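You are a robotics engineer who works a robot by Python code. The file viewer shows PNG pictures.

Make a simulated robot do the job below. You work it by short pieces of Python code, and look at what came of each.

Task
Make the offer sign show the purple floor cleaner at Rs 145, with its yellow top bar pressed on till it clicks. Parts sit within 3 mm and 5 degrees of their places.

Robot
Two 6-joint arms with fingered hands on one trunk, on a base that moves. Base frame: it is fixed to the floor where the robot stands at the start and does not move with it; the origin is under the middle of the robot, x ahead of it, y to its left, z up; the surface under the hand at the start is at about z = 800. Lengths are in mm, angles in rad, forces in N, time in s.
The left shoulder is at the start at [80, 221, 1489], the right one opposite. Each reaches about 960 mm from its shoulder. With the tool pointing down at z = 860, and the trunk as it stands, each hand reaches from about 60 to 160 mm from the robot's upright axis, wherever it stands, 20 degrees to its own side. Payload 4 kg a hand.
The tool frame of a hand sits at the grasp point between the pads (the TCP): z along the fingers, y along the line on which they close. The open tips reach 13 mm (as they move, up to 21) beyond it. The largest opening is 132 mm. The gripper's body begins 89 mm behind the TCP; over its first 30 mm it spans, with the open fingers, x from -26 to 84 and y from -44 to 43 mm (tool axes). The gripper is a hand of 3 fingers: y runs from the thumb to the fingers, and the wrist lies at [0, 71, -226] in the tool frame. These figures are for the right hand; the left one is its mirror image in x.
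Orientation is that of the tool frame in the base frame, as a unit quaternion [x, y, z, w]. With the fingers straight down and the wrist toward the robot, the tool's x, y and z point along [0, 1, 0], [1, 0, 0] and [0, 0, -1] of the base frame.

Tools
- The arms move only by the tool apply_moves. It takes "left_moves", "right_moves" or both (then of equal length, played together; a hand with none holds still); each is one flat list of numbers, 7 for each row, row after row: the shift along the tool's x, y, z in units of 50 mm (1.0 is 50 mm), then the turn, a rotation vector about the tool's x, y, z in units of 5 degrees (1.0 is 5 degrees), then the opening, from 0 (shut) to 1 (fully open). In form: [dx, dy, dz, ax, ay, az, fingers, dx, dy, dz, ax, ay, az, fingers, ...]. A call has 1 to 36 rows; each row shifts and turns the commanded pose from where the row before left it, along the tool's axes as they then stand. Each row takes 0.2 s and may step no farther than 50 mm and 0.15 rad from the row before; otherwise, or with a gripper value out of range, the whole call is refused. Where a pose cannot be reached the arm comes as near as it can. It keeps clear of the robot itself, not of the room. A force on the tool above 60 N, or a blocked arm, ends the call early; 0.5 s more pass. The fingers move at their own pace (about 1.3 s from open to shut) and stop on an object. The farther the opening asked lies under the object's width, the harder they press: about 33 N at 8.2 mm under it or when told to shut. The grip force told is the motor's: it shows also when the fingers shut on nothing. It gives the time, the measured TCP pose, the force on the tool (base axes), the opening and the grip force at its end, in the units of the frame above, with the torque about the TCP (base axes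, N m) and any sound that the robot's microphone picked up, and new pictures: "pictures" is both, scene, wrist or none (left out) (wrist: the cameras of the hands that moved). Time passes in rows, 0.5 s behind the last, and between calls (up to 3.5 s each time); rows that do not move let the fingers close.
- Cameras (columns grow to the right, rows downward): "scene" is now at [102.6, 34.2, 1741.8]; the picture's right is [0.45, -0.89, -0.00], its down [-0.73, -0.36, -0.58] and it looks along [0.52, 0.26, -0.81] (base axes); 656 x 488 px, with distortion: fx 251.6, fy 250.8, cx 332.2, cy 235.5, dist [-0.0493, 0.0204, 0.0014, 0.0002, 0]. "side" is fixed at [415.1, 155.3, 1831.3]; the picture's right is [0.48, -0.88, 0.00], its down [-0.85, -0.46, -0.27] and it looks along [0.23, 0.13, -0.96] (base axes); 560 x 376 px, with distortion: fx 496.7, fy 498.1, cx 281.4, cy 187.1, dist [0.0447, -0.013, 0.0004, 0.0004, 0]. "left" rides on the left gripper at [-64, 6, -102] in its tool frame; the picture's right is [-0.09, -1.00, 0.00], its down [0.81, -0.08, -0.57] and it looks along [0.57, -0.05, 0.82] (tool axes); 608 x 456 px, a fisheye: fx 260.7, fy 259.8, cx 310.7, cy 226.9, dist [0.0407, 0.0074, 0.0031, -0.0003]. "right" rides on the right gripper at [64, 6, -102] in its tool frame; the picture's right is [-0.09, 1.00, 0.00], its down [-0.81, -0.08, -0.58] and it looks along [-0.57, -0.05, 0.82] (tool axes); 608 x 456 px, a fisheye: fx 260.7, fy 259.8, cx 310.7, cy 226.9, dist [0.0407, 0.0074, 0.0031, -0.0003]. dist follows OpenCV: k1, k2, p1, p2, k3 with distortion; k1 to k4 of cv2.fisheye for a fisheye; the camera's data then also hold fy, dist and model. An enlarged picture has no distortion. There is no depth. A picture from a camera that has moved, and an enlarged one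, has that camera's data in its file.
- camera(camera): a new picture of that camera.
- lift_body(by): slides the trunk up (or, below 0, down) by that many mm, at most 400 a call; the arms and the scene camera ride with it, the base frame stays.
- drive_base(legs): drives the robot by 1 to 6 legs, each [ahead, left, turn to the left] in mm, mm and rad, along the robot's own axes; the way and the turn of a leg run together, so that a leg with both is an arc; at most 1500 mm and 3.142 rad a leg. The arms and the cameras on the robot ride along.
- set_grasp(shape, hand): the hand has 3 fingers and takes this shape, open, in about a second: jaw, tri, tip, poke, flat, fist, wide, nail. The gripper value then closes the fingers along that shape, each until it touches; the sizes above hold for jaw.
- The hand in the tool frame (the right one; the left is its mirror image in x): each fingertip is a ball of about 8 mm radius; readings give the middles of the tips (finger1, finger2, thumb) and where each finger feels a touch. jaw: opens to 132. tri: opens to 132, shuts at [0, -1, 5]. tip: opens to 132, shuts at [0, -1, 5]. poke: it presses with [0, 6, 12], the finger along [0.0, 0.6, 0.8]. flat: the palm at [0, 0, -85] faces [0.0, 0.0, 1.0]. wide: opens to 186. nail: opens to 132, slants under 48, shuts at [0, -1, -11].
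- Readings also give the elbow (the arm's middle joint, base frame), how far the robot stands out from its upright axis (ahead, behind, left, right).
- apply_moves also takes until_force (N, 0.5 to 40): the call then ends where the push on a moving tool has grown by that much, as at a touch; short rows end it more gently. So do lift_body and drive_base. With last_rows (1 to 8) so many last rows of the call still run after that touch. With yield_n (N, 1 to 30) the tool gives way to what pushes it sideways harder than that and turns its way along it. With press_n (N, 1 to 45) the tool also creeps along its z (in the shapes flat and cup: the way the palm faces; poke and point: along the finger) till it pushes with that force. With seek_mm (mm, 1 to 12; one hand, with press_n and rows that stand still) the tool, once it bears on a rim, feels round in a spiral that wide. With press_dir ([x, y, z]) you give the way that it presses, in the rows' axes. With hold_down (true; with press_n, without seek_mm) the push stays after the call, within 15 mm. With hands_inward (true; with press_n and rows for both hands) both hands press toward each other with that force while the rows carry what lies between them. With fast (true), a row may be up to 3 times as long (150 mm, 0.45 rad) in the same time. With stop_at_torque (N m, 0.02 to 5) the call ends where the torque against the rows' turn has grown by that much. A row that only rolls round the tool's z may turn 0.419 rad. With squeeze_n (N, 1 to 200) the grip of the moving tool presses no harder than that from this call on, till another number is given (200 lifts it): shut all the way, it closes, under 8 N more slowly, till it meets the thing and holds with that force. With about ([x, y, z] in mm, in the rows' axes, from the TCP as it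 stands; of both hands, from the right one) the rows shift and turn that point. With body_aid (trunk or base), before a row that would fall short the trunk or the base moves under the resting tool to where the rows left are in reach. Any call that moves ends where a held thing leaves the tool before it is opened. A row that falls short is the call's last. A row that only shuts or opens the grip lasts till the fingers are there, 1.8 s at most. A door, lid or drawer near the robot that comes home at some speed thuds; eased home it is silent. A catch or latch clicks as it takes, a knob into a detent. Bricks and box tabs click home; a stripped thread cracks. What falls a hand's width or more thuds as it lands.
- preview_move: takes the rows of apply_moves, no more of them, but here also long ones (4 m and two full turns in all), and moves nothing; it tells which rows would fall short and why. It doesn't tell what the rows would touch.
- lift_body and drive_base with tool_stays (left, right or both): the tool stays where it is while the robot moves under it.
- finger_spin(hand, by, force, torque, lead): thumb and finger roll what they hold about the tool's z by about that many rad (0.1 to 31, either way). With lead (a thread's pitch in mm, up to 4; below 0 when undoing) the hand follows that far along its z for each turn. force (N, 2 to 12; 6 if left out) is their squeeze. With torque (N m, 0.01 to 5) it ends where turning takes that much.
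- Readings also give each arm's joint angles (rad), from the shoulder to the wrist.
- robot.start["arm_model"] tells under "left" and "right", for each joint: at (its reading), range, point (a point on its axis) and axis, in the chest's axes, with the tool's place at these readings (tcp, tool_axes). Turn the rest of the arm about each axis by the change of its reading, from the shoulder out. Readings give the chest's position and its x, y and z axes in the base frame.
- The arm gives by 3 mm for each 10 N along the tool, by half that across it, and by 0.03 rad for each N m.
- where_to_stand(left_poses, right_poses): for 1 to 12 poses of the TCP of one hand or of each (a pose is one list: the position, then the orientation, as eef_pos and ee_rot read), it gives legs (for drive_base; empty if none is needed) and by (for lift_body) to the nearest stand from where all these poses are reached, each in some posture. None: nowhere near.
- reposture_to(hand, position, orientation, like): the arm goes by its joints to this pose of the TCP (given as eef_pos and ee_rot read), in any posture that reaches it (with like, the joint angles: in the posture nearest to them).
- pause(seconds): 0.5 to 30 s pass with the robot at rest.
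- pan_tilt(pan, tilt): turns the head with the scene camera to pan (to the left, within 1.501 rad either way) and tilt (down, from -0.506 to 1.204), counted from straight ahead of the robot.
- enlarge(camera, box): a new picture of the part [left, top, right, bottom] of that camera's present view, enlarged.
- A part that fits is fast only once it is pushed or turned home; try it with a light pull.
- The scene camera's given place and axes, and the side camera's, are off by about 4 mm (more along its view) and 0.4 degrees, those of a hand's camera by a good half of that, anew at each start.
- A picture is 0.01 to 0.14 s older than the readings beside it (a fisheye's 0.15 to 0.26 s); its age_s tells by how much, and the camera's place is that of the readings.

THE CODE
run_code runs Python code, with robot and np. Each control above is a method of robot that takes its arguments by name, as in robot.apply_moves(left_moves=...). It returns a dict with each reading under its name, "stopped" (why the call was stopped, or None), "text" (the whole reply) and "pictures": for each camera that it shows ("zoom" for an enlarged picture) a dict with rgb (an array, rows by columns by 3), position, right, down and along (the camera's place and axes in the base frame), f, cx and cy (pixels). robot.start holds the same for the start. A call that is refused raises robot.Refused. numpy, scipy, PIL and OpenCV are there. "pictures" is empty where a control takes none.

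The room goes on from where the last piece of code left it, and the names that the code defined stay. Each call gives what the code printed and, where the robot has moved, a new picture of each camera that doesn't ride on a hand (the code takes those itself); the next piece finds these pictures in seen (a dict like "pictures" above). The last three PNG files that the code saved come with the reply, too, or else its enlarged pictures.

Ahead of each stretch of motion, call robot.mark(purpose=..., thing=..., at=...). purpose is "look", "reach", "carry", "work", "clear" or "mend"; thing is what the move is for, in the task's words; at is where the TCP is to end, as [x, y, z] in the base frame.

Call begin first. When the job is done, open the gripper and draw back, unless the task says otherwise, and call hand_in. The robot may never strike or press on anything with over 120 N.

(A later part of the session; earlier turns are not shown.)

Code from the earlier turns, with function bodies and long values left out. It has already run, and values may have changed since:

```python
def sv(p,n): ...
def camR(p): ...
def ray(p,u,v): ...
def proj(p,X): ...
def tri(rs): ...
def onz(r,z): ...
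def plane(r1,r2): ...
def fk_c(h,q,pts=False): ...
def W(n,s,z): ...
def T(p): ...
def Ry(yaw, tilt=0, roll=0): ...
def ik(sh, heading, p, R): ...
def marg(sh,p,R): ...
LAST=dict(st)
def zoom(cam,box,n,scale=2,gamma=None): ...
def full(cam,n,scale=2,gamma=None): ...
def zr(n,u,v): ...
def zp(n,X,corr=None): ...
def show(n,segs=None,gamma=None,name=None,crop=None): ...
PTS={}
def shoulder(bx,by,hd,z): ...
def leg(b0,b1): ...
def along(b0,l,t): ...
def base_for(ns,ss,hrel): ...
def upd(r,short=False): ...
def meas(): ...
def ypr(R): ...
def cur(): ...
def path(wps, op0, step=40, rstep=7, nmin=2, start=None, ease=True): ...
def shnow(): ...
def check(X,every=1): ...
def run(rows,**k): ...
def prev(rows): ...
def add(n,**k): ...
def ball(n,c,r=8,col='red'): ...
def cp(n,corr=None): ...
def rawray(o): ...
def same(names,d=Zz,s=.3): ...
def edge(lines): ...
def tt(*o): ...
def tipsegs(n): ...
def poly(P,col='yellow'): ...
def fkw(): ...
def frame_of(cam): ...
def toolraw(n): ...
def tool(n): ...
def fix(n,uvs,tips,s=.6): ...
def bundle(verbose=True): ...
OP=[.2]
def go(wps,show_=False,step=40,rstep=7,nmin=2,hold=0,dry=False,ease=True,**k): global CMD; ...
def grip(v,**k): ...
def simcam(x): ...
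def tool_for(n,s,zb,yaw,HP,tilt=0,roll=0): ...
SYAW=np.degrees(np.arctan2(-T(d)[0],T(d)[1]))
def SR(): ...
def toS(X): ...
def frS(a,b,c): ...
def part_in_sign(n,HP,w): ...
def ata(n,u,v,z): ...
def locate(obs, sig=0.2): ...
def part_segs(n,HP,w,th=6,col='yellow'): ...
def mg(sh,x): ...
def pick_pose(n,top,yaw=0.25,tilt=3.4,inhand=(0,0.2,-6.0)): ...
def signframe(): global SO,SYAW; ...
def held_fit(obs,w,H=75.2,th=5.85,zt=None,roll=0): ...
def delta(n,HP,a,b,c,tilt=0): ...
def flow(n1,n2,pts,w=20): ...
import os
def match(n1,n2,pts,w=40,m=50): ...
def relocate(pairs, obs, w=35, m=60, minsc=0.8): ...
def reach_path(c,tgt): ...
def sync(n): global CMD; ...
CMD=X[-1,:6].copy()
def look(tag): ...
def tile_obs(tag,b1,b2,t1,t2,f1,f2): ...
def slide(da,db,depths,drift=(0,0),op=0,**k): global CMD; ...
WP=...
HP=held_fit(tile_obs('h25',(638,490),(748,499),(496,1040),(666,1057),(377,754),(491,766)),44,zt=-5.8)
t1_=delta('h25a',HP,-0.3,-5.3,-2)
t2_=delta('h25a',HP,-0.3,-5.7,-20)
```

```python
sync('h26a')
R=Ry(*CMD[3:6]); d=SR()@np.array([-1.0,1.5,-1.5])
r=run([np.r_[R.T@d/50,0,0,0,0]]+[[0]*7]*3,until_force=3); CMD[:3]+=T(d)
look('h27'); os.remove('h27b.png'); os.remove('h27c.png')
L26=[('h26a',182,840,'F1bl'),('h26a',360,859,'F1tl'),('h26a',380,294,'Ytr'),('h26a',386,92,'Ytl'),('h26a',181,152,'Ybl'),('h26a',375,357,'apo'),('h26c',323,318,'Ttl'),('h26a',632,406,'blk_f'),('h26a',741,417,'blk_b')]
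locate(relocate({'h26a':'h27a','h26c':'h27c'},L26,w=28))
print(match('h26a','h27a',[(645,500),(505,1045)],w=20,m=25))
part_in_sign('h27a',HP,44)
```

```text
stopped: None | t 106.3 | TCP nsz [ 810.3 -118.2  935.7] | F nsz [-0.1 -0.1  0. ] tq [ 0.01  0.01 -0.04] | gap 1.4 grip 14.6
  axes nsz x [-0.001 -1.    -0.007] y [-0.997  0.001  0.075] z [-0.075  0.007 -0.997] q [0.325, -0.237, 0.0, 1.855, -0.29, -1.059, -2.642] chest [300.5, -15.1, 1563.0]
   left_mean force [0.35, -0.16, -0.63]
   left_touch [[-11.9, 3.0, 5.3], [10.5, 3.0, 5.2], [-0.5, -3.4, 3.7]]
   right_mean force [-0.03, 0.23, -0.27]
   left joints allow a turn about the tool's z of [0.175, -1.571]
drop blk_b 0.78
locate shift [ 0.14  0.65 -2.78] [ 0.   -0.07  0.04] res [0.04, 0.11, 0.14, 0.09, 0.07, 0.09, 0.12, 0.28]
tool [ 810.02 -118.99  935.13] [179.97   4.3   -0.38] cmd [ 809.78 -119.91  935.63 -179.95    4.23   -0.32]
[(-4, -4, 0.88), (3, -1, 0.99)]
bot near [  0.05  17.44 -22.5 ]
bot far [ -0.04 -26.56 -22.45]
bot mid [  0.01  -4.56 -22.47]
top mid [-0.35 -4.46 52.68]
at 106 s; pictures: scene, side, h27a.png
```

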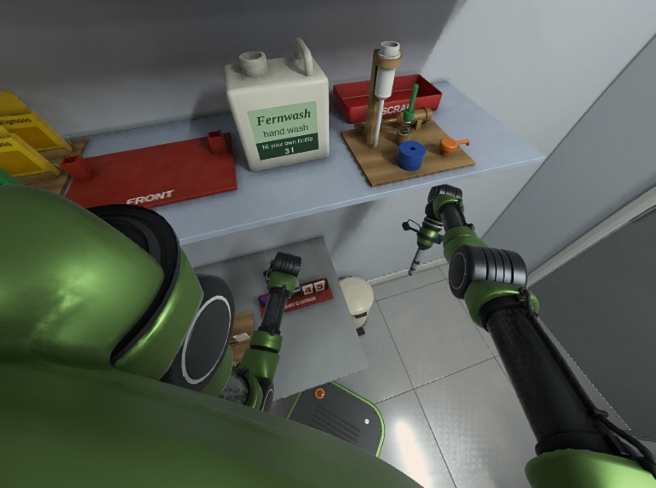

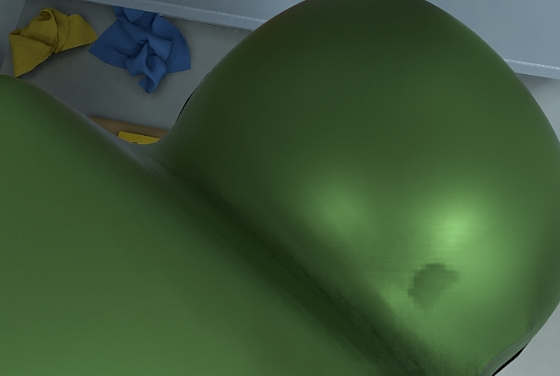

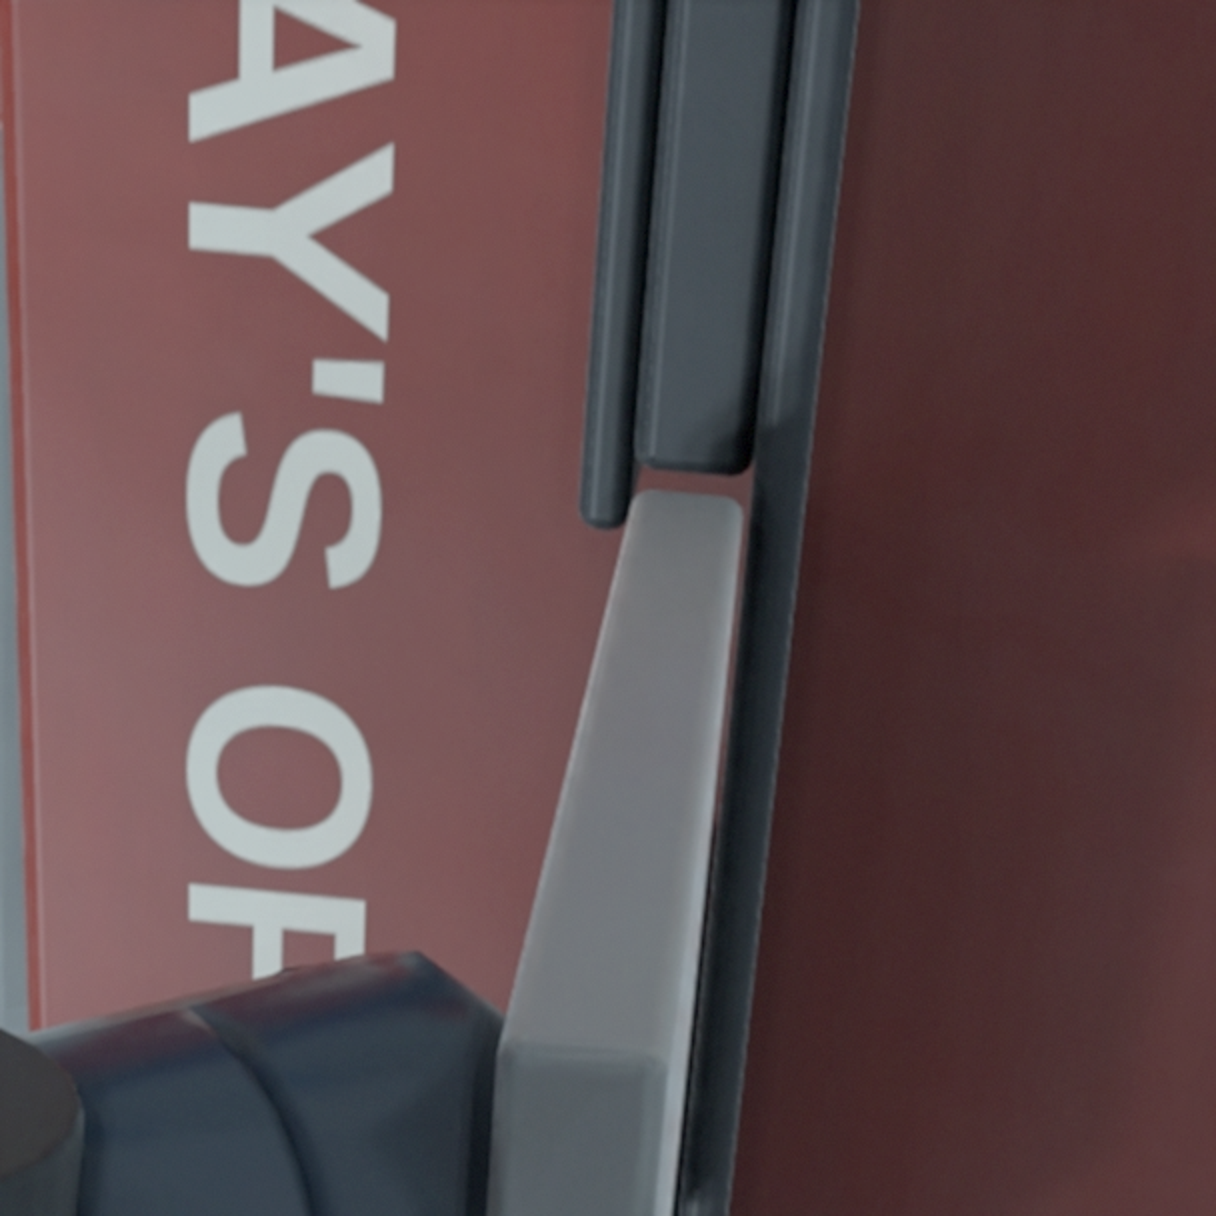

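```python
sync('h27a')
r=slide(0,-0.75,[0.4,1.2,2.5,4.5,8,12,17,22,27,32,37,42,47,50,52,53.5,55],drift=(0.2,0),until_force=3)
zoom('left',[262,100,392,230],'h28a',1.5,gamma=.7)
```

```text
stopped: None | t 110.2 | TCP nsz [ 809.3 -117.   882.9] | F nsz [ 0.4 -0.  -0.1] tq [-0.   -0.01  0.05] | gap 1.4 grip 15.3
  axes nsz x [-0.001 -1.    -0.007] y [-0.997  0.001  0.075] z [-0.075  0.007 -0.997] q [0.323, -0.218, 0.0, 1.682, -0.321, -0.911, -2.585] chest [300.5, -15.3, 1563.0]
   left_touch [[-11.9, 3.3, 5.0], [10.9, 4.0, 5.6], [0.3, -3.1, 4.0]]
   left joints allow a turn about the tool's z of [0.175, -1.92]
  went [ -1.    1.1 -52.8]
at 110 s; pictures: scene, side, h28a.png
```

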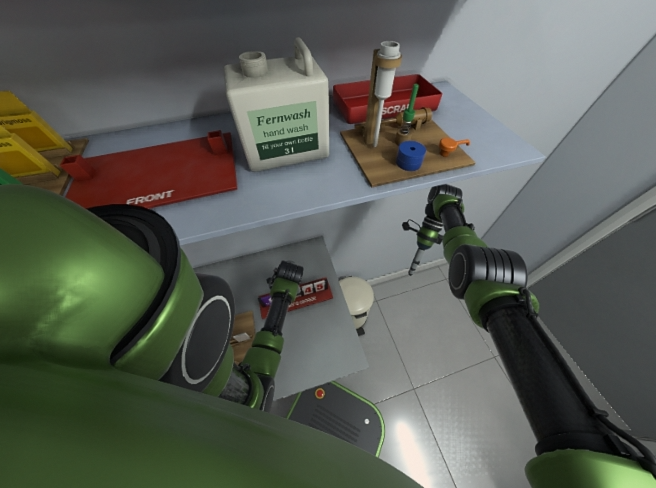

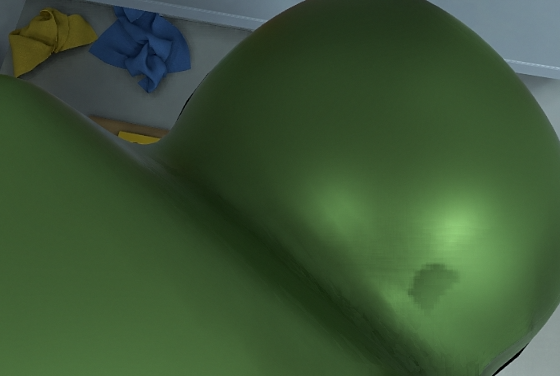

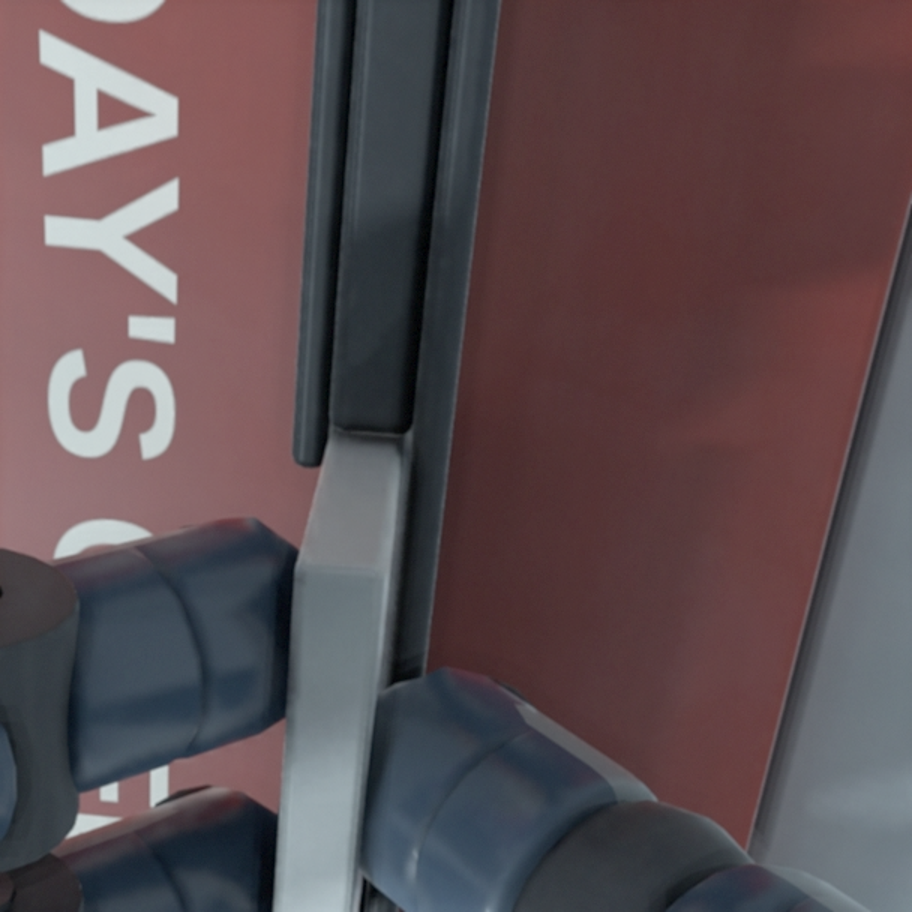

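```python
p,R=tool('h1')
for uv in [(955,550),(948,760),(262,465),(238,760)]:
    o,d=zr('h1',*uv); o=R.T@(o-p); d=R.T@d; x0=0 if uv[0]>600 else -12; print(uv,(o+d*(x0-o[0])/d[0]).round(0))
Bc={k:T(PTS['bar_'+k]) for k in ['lf','ln','rf','rn']}; print(Bc); BAR=np.mean(list(Bc.values()),0)
c=CMD.copy(); c[2]=882; CMD=c.copy()
OP[0]=.25
WP=[(c[0],c[1],915,c[3],c[4],0,.25),(803,10,930,-125,3,0,.3),(780,190,915,-45,5,0,.33),(BAR[0],BAR[1],852,0.3,0,0,.33)]
rows=go(WP,dry=True,step=38,rstep=8,show_=3)
OP[0]=0
```

```text
(955, 550) [  0. -72. -37.]
(948, 760) [  0. -48. -81.]
(262, 465) [-12.  66. -39.]
(238, 760) [-12.  41. -90.]
{'lf': array([773.435, 436.127, 823.917]), 'ln': array([755.416, 435.755, 824.06 ]), 'rf': array([774.839, 150.07 , 823.842]), 'rn': array([756.574, 149.942, 823.702])}
[ 810. -120.  882. -180.    4.   -0.] [ 0.32 -0.22  1.68 -0.32 -0.91 -2.59] 185
[ 810. -115.  920. -178.    4.    0.] [ 0.34 -0.24  1.81 -0.31 -1.02 -2.6 ] 218
[ 808.  -73.  927. -160.    4.    0.] [ 0.42 -0.27  1.85 -0.43 -1.11 -2.36] 229
[ 805.  -15.  930. -136.    3.    0.] [ 0.55 -0.28  1.87 -0.55 -1.25 -2.07] 232
[ 801.   32.  930. -115.    3.    0.] [ 0.68 -0.26  1.85 -0.61 -1.37 -1.88] 228
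[796.  75. 928. -96.   4.   0.] [ 0.81 -0.22  1.81 -0.63 -1.49 -1.72] 219
[790. 118. 924. -77.   4.   0.] [ 0.96 -0.17  1.76 -0.62 -1.6  -1.57] 205
[784. 160. 919. -58.   5.   0.] [ 1.1  -0.11  1.69 -0.6  -1.7  -1.41] 188
[778. 203. 912. -39.   5.   0.] [ 1.23 -0.04  1.59 -0.57 -1.79 -1.22] 164
[772. 246. 889. -20.   3.   0.] [ 1.34  0.07  1.39 -0.53 -1.84 -0.99] 122
[766. 287. 857.  -3.   0.   0.] [ 1.44  0.23  1.09 -0.46 -1.84 -0.74] 69
31 rows
every row is in reach
left fingertips at the last pose, as now bent (base frame): [[657.0, 498.0, 848.0], [649.0, 521.0, 848.0], [636.0, 504.0, 849.0]]
at 110 s; pictures: scene, side
```

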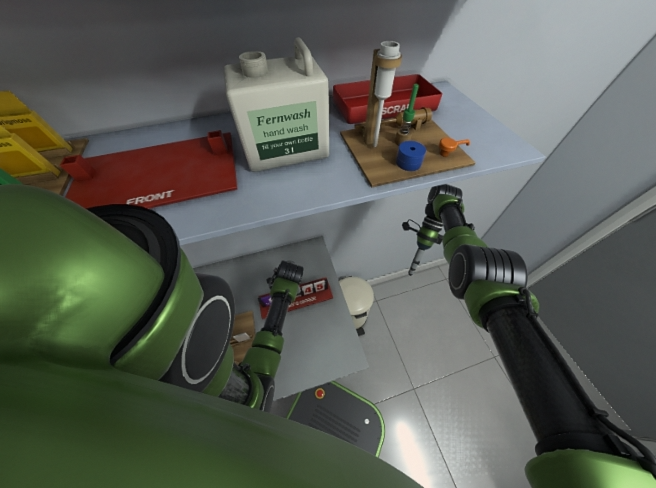

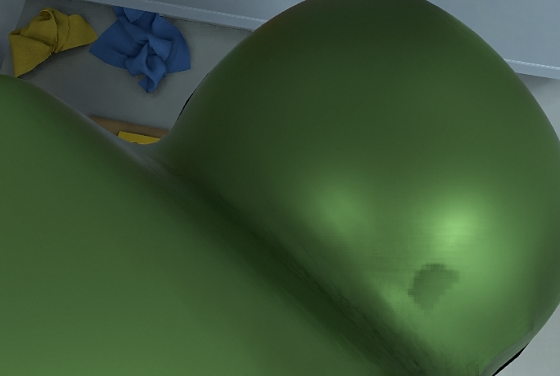

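```python
robot.mark(purpose='clear',thing='digit 1 tile',at=W(c[0],c[1],915).tolist())
r=grip(.25)
r=go(WP[:1],step=20,ease=False)
robot.mark(purpose='reach',thing='yellow top bar',at=W(BAR[0],BAR[1],822).tolist())
r=go(WP[1:],step=38,rstep=8,hold=2)
zoom('scene',[250,265,350,335],'s9',1.5,gamma=0.7)
full('left','h29',2,gamma=.8)
zoom('left',[258,270,348,360],'h29b',1.5,gamma=.8)
```

```text
stopped: None | t 111.5 | TCP nsz [ 809.5 -116.9  882.7] | F nsz [ 0.7  0.1 -0.8] tq [0.   0.01 0.  ] | gap 31.8 grip 0.2
  axes nsz x [-0.001 -1.    -0.007] y [-0.997  0.001  0.075] z [-0.075  0.007 -0.997] q [0.323, -0.216, 0.0, 1.681, -0.321, -0.911, -2.587] chest [300.4, -15.2, 1563.0]
   left_mean force [-0.13, -0.12, 0.4]
   right_mean force [0.09, 0.25, -0.22]
   left joints allow a turn about the tool's z of [0.175, -1.92]
stopped: None | t 112.7 | TCP nsz [ 810.1 -117.7  913.9] | F nsz [-0.3  0.6  0. ] tq [ 0.03  0.03 -0.03] | gap 31.9 grip 0.0
  axes nsz x [-0.001 -1.    -0.007] y [-0.997  0.001  0.075] z [-0.075  0.007 -0.997] q [0.325, -0.23, 0.0, 1.791, -0.298, -1.002, -2.623] chest [300.5, -15.2, 1563.0]
   left joints allow a turn about the tool's z of [0.175, -1.745]
  cmd [ 810.2 -119.7  915.  -180.     4.3    0. ] read [ 810.1 -117.7  913.9  180.     4.3   -0.4]
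stopped: None | t 117.8 | TCP nsz [762.7 293.8 852.1] | F nsz [ 0.2 -0.2 -0.2] tq [ 0.    0.   -0.01] | gap 42.0 grip 0.1
  axes nsz x [-0.002  1.     0.006] y [1.    0.002 0.001] z [ 0.001  0.006 -1.   ] q [1.456, 0.246, 0.0, 1.052, -0.443, -1.838, -0.695] chest [299.7, -13.2, 1562.9]
   left_mean force [-0.4, 0.37, -0.07]
   right_mean force [0.2, 0.04, 0.1]
   left joints allow a turn about the tool's z of [2.269, -3.84]
  cmd [765.1 293.  852.    0.3  -0.    0. ] read [762.7 293.8 852.1   0.1   0.    0.3]
at 118 s; pictures: scene, side, s9.png, h29.png, h29b.png
```

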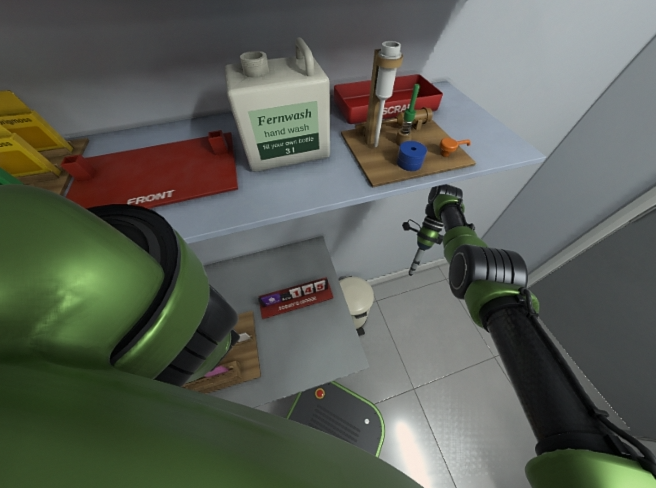

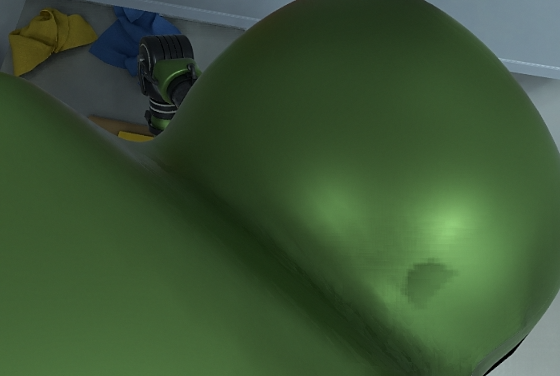

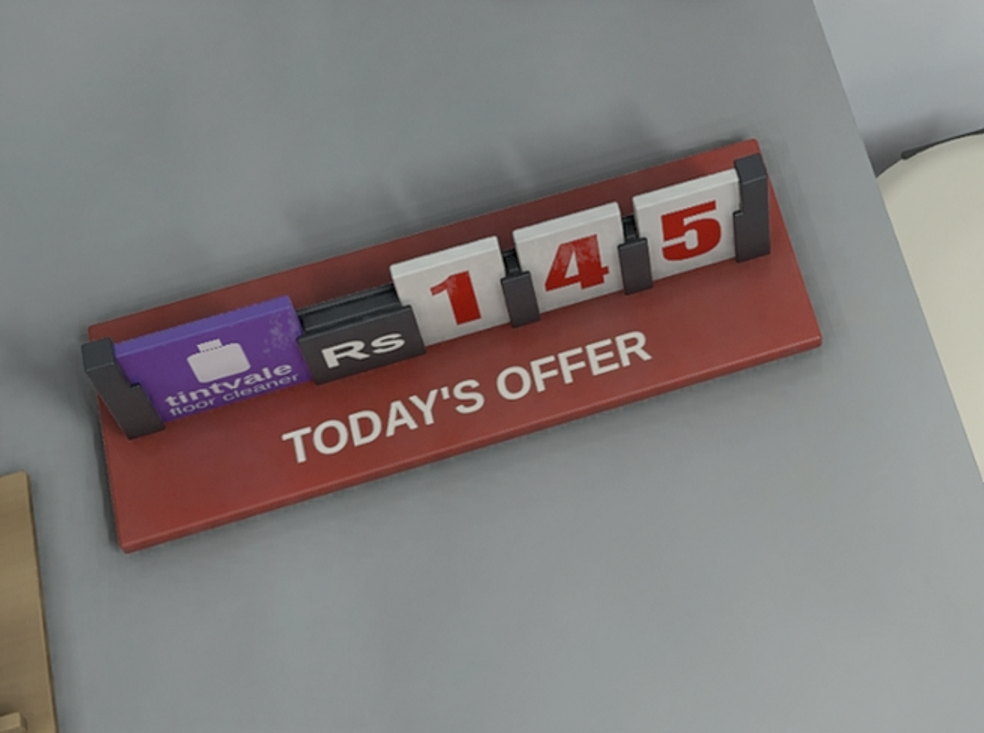

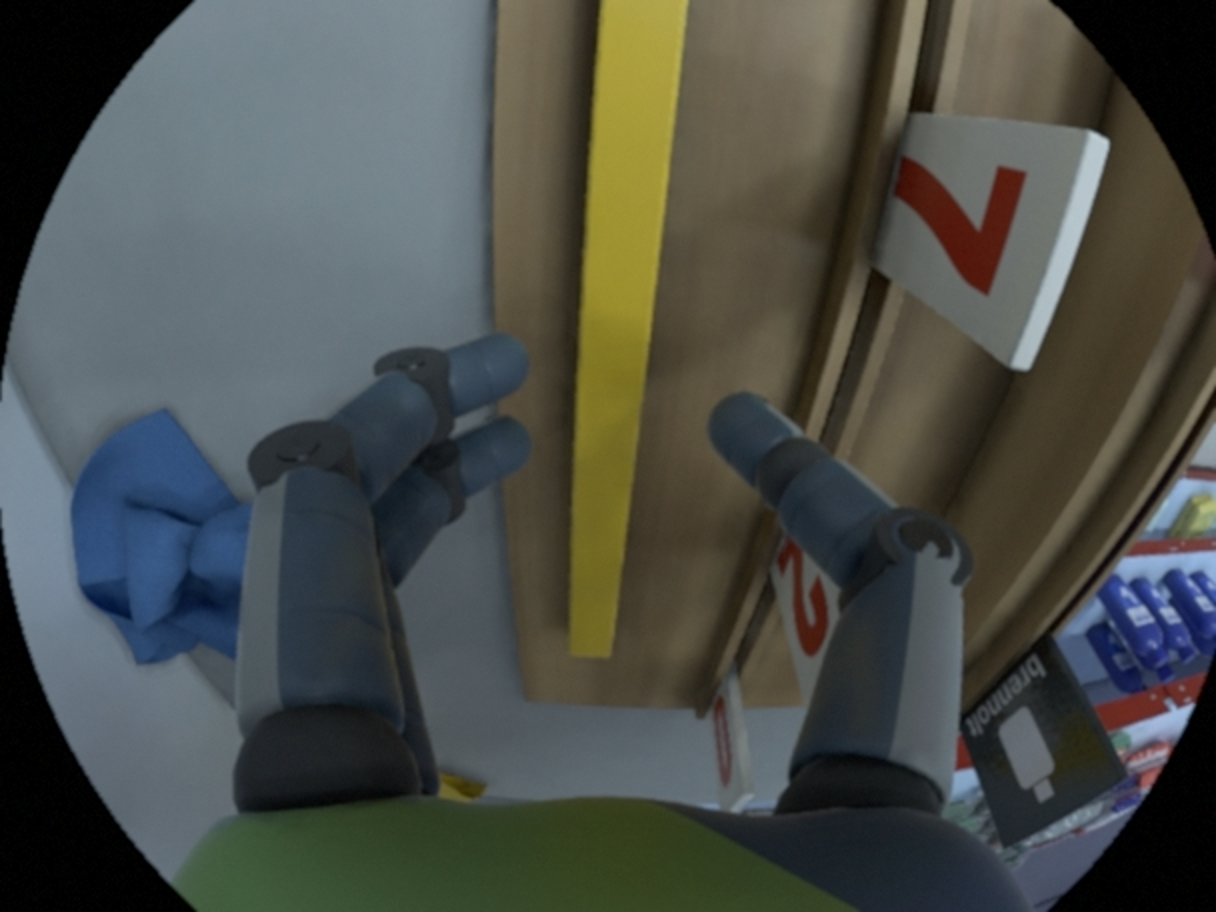

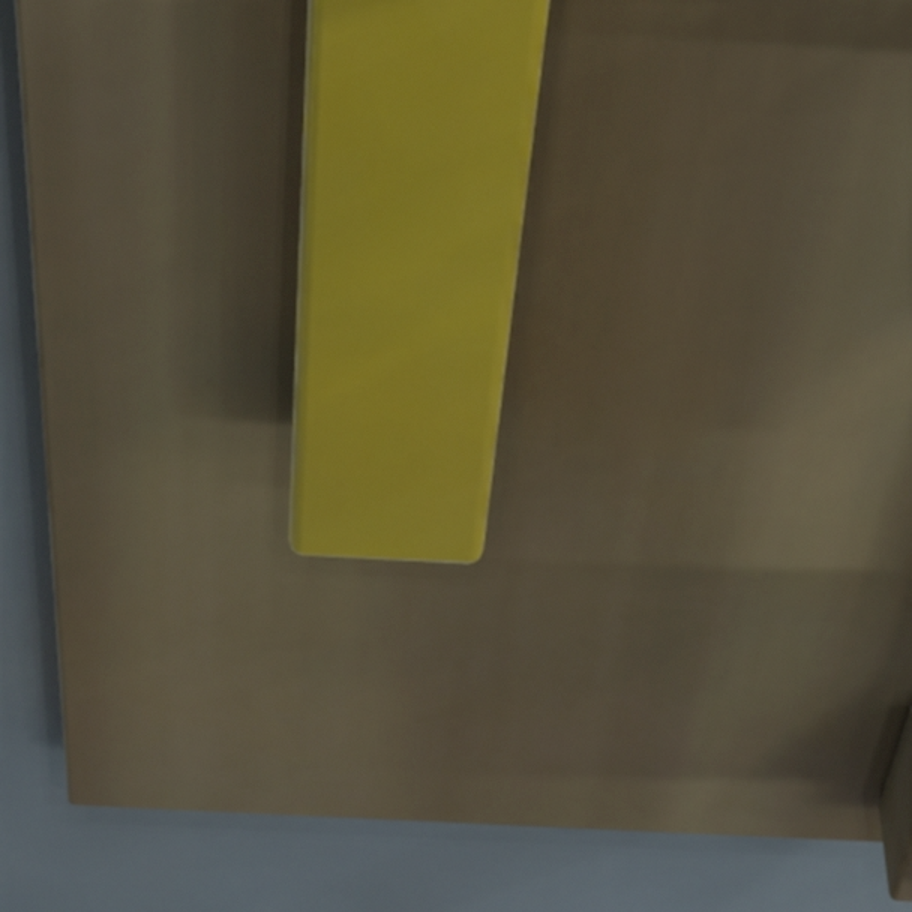

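```python
zoom('left',[425,45,570,195],'h29c',1.5,gamma=.8)
zoom('left',[235,10,375,150],'h29a',1.5,gamma=.8)
```

```text
at 118 s; pictures: h29c.png, h29a.png
```

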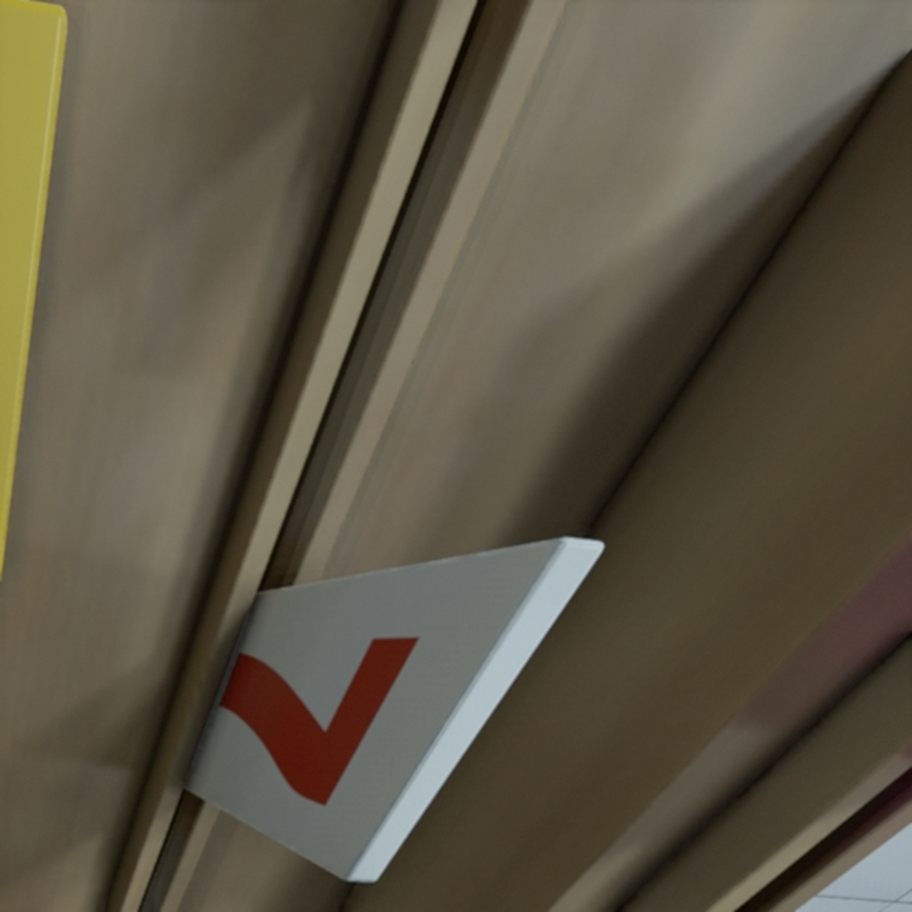

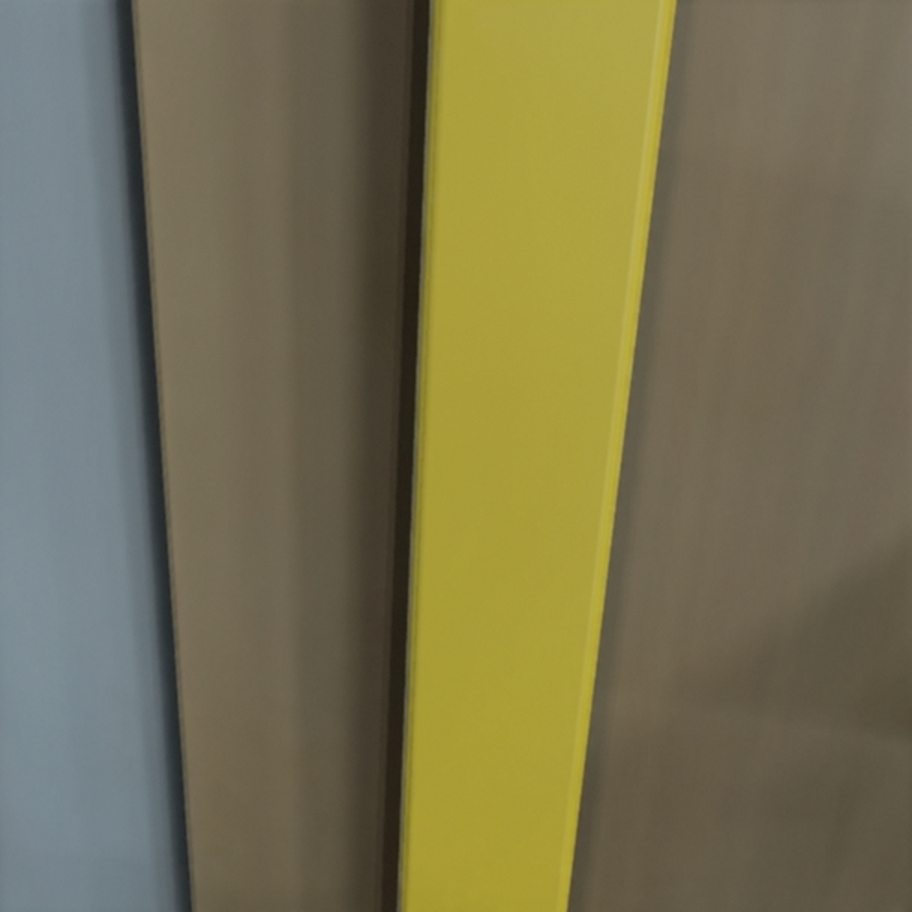

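```python
add('h29c',t5rf=(563,537),t5rn=(604,541),t5lf=(347,880),t5ln=(375,883),bar_rn=(66,8))
add('h29b',bar_lf=(289,555),bar_ln=(482,566),tray_bl=(69,803))
add('h23',bar_ln=(96,1140),t4rf=(563,228),t4r=(646,233),t4lf=(522,738),t4ln=(590,743))
add('sd',tray_bl=(178,232)); add('h4',tray_bl=(316,288),tray_br=(1038,153))
same(['bar_lf','bar_ln','bar_rf','bar_rn'],s=.3); same(['tray_br','tray_bl'],s=.5)
bundle(['bar','tray','t5']); signframe()
p,R=tool('h29a'); print(T(p),ypr(R))
zb=np.mean([PTS['bar_'+k][2] for k in ['lf','ln','rf','rn']])
for n,uvs in [('h29a',[(429,5),(676,5),(399,905),(570,905)]),('h29b',[(307,5),(550,5),(289,540),(485,540)])]:
    print([T(onz(zr(n,*uv),zb-.5)).round(1) for uv in uvs])
```

```text
left [-1.544 -1.565 -2.837] [-0.275 -0.078  0.509]
right [-0.694 -0.085 -1.511] [-0.122 -0.109 -0.035]
side [ 1.911 -2.323  2.21 ] [-0.408 -0.253 -0.08 ]
scene [1.434 0.84  1.048] [ 0.12  -0.098 -0.136]
tray_br [802.5  68.4 807.4] [0.11, 0.13, 0.03]
bar_rf [774.9 150.1 823.7] [0.26, 0.09, 0.22, 0.22]
bar_rn [756.5 150.  823.6] [0.52, 0.72, 0.22, 0.03, 0.36]
t5rf [695.  209.3 883.2] [0.06, 0.16, 0.35, 0.28]
t5rn [689.6 209.3 882.8] [0.06, 0.43, 0.42, 0.04]
t5lf [694.9 252.8 883.5] [0.04, 0.09, 0.08]
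t5ln [689.8 252.8 883.5] [0.29, 0.36, 0.11]
bar_lf [773.6 436.6 823.7] [0.14, 0.04, 0.17]
bar_ln [754.7 436.7 823.7] [0.4, 0.67, 0.37, 0.67]
tray_bl [800.5 518.4 807.2] [0.43, 0.27, 0.53]
sign centre [ 809.962 -114.915  887.125] yaw 0.7957037870726829 post dist 268.49523051347285
[762.648 292.67  852.52 ] [0.095 0.051 0.283]
[array([775. , 199.1, 823.2]), array([755.5, 197.4, 823.2]), array([774.5, 271. , 823.2]), array([754.9, 269.3, 823.2])]
[array([774.3, 360.9, 823.2]), array([754.8, 359.1, 823.2]), array([773.8, 435. , 823.2]), array([754.5, 433.1, 823.2])]
at 118 s; pictures: none, as the robot has not moved
```

```python
sync('h29a')
g=np.array([764.8,293.3,822.3,0.26,2.0,0])
r=go([(764.8,293.3,836,0.26,1.6,0,.31),tuple(g)+(.29,)],step=6,hold=1,until_force=3)
zoom('left',[235,130,395,290],'h30',1.5,gamma=.8)
```

```text
stopped: None | t 119.6 | TCP nsz [767.3 294.2 823.1] | F nsz [ 1.   0.2 -0.3] tq [ 0.01 -0.01 -0.02] | gap 37.9 grip 0.1
  axes nsz x [-0.007  1.    -0.007] y [1.    0.007 0.028] z [ 0.028 -0.007 -1.   ] q [1.466, 0.288, 0.0, 0.906, -0.412, -1.726, -0.654] chest [299.9, -13.1, 1562.9]
   left joints allow a turn about the tool's z of [2.269, -3.84]
  cmd [764.8 293.3 822.3   0.3   2.    0. ] read [767.3 294.2 823.1   0.4   1.6  -0.4]
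at 120 s; pictures: scene, side, h30.png
```

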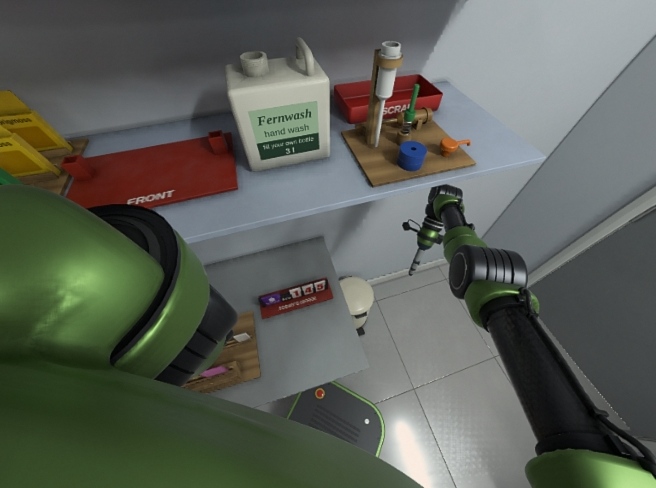

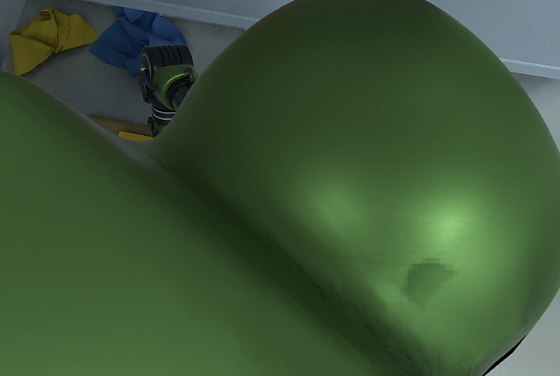

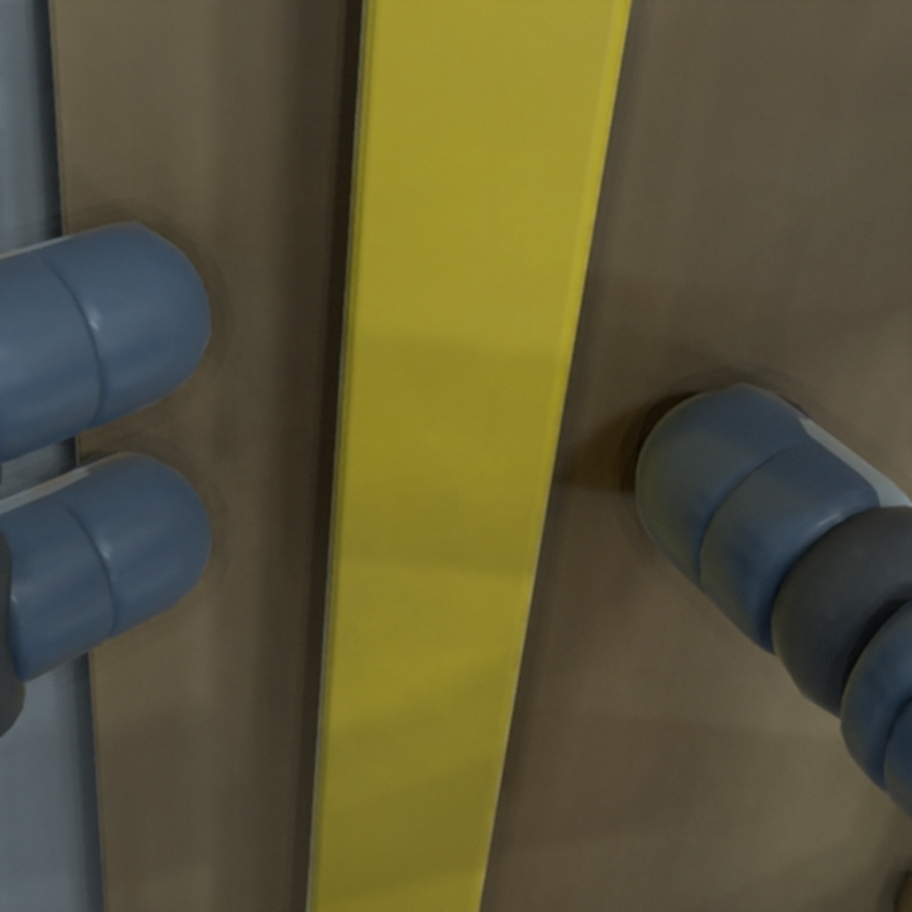

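```python
CMD=np.array([766.6,293.6,822.7,0.35,1.7,-0.3])
rows,X=path([(765.2,293.5,822.4,0.3,1.7,-0.2,.24)],.29,nmin=1,start=CMD)
r=run(np.r_[rows,[[0,0,0,0,0,0,0]]],squeeze_n=25); CMD=X[-1,:6].copy(); OP[0]=0
print(LAST['left_fingertips'])
r=upd(robot.pause(seconds=0.5))
def lookbar(tag):
    zoom('left',[250,300,340,390],tag+'b',1.5,gamma=.8)
    zoom('left',[200,0,460,110],tag+'n',2,gamma=.8)
    zoom('left',[235,130,395,290],tag+'m',1.5,gamma=.8)
lookbar('h31')
c=CMD.copy(); tg=np.r_[T(frS(0,0,15+14)),-180+SYAW,1.7,0]
WP=[(c[0],c[1],850,c[3],3,0,0),(772,290,900,-4,13,0,0),(785,262,935,-26,13,0,0),(800,150,942,-80,6,0,0),(808,0,938,-138,2,0,0),tuple(tg)+(0,)]
rows=go(WP,dry=True,step=32,rstep=6.5,show_=2)
```

```text
stopped: None | t 121.0 | TCP nsz [765.3 293.6 822.1] | F nsz [0.1 0.5 0.2] tq [0.01 0.01 0.01] | gap 22.4 grip 24.5
  axes nsz x [-0.007  1.    -0.007] y [1.    0.007 0.028] z [ 0.028 -0.007 -1.   ] q [1.468, 0.286, 0.0, 0.904, -0.412, -1.723, -0.654] chest [299.9, -13.1, 1562.9]
   left_touch [[-12.8, 10.4, 2.7], [12.1, 11.3, 2.8], [-0.3, -8.3, 2.5]]
   left joints allow a turn about the tool's z of [2.269, -3.84]
[[-12.7, 16.5, 3.9], [11.8, 15.6, 4.1], [0.3, -14.2, 1.2]]
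stopped: None | t 121.5 | TCP nsz [765.2 293.6 822.2] | F nsz [-0.7  0.8 -0.5] tq [-0.03 -0.01 -0.01] | gap 22.6 grip 25.4
  axes nsz x [-0.007  1.    -0.007] y [1.    0.007 0.028] z [ 0.028 -0.007 -1.   ] q [1.468, 0.286, 0.0, 0.904, -0.412, -1.723, -0.654] chest [299.9, -13.1, 1562.9]
   left_mean force [0.05, -0.14, 0.04]
   left_touch [[-11.2, 11.4, 3.6], [12.1, 10.9, 2.2], [-0.2, -8.3, 1.9]]
   right_mean force [0.14, -0.35, 0.34]
[765. 294. 822.   0.   2.  -0.] [ 1.47  0.29  0.9  -0.42 -1.72 -0.66] 42
[766. 293. 866.  -0.   6.   0.] [ 1.49  0.18  1.19 -0.4  -1.83 -0.75] 85
[776. 286. 913.  -8.  13.   0.] [ 1.51  0.09  1.47 -0.38 -1.85 -0.94] 138
[784. 266. 934. -23.  13.   0.] [ 1.45  0.05  1.57 -0.43 -1.83 -1.16] 159
[789. 244. 938. -37.  12.   0.] [ 1.39  0.02  1.62 -0.47 -1.77 -1.34] 171
[793. 218. 940. -50.  11.   0.] [ 1.3  -0.02  1.67 -0.51 -1.72 -1.48] 183
[796. 189. 941. -63.   8.   0.] [ 1.2  -0.07  1.72 -0.55 -1.65 -1.6 ] 195
[799. 158. 942. -76.   6.   0.] [ 1.1  -0.12  1.77 -0.58 -1.58 -1.7 ] 207
[802. 127. 942. -90.   5.   0.] [ 0.99 -0.17  1.81 -0.59 -1.5  -1.81] 218
[ 804.   93.  941. -103.    4.    0.] [ 0.88 -0.21  1.85 -0.59 -1.42 -1.9 ] 228
[ 806.   57.  940. -117.    3.    0.] [ 0.77 -0.25  1.87 -0.58 -1.34 -1.99] 235
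[ 807.   21.  939. -130.    2.    0.] [ 0.66 -0.28  1.89 -0.56 -1.25 -2.09] 239
[ 808.  -15.  937. -144.    2.    0.] [ 0.56 -0.29  1.9  -0.52 -1.17 -2.21] 240
[ 809.  -52.  931. -157.    2.    0.] [ 0.46 -0.3   1.88 -0.46 -1.09 -2.33] 236
[ 810.  -90.  922. -170.    2.    0.] [ 0.38 -0.28  1.84 -0.39 -1.01 -2.48] 226
[ 810. -115.  916. -179.    2.    0.] [ 0.32 -0.27  1.81 -0.33 -0.96 -2.59] 218
30 rows
every row is in reach
left fingertips at the last pose, as now bent (base frame): [[789.0, 137.0, 911.0], [796.0, 114.0, 911.0], [821.0, 135.0, 914.0]]
at 122 s; pictures: scene, side, h31b.png, h31n.png, h31m.png
```

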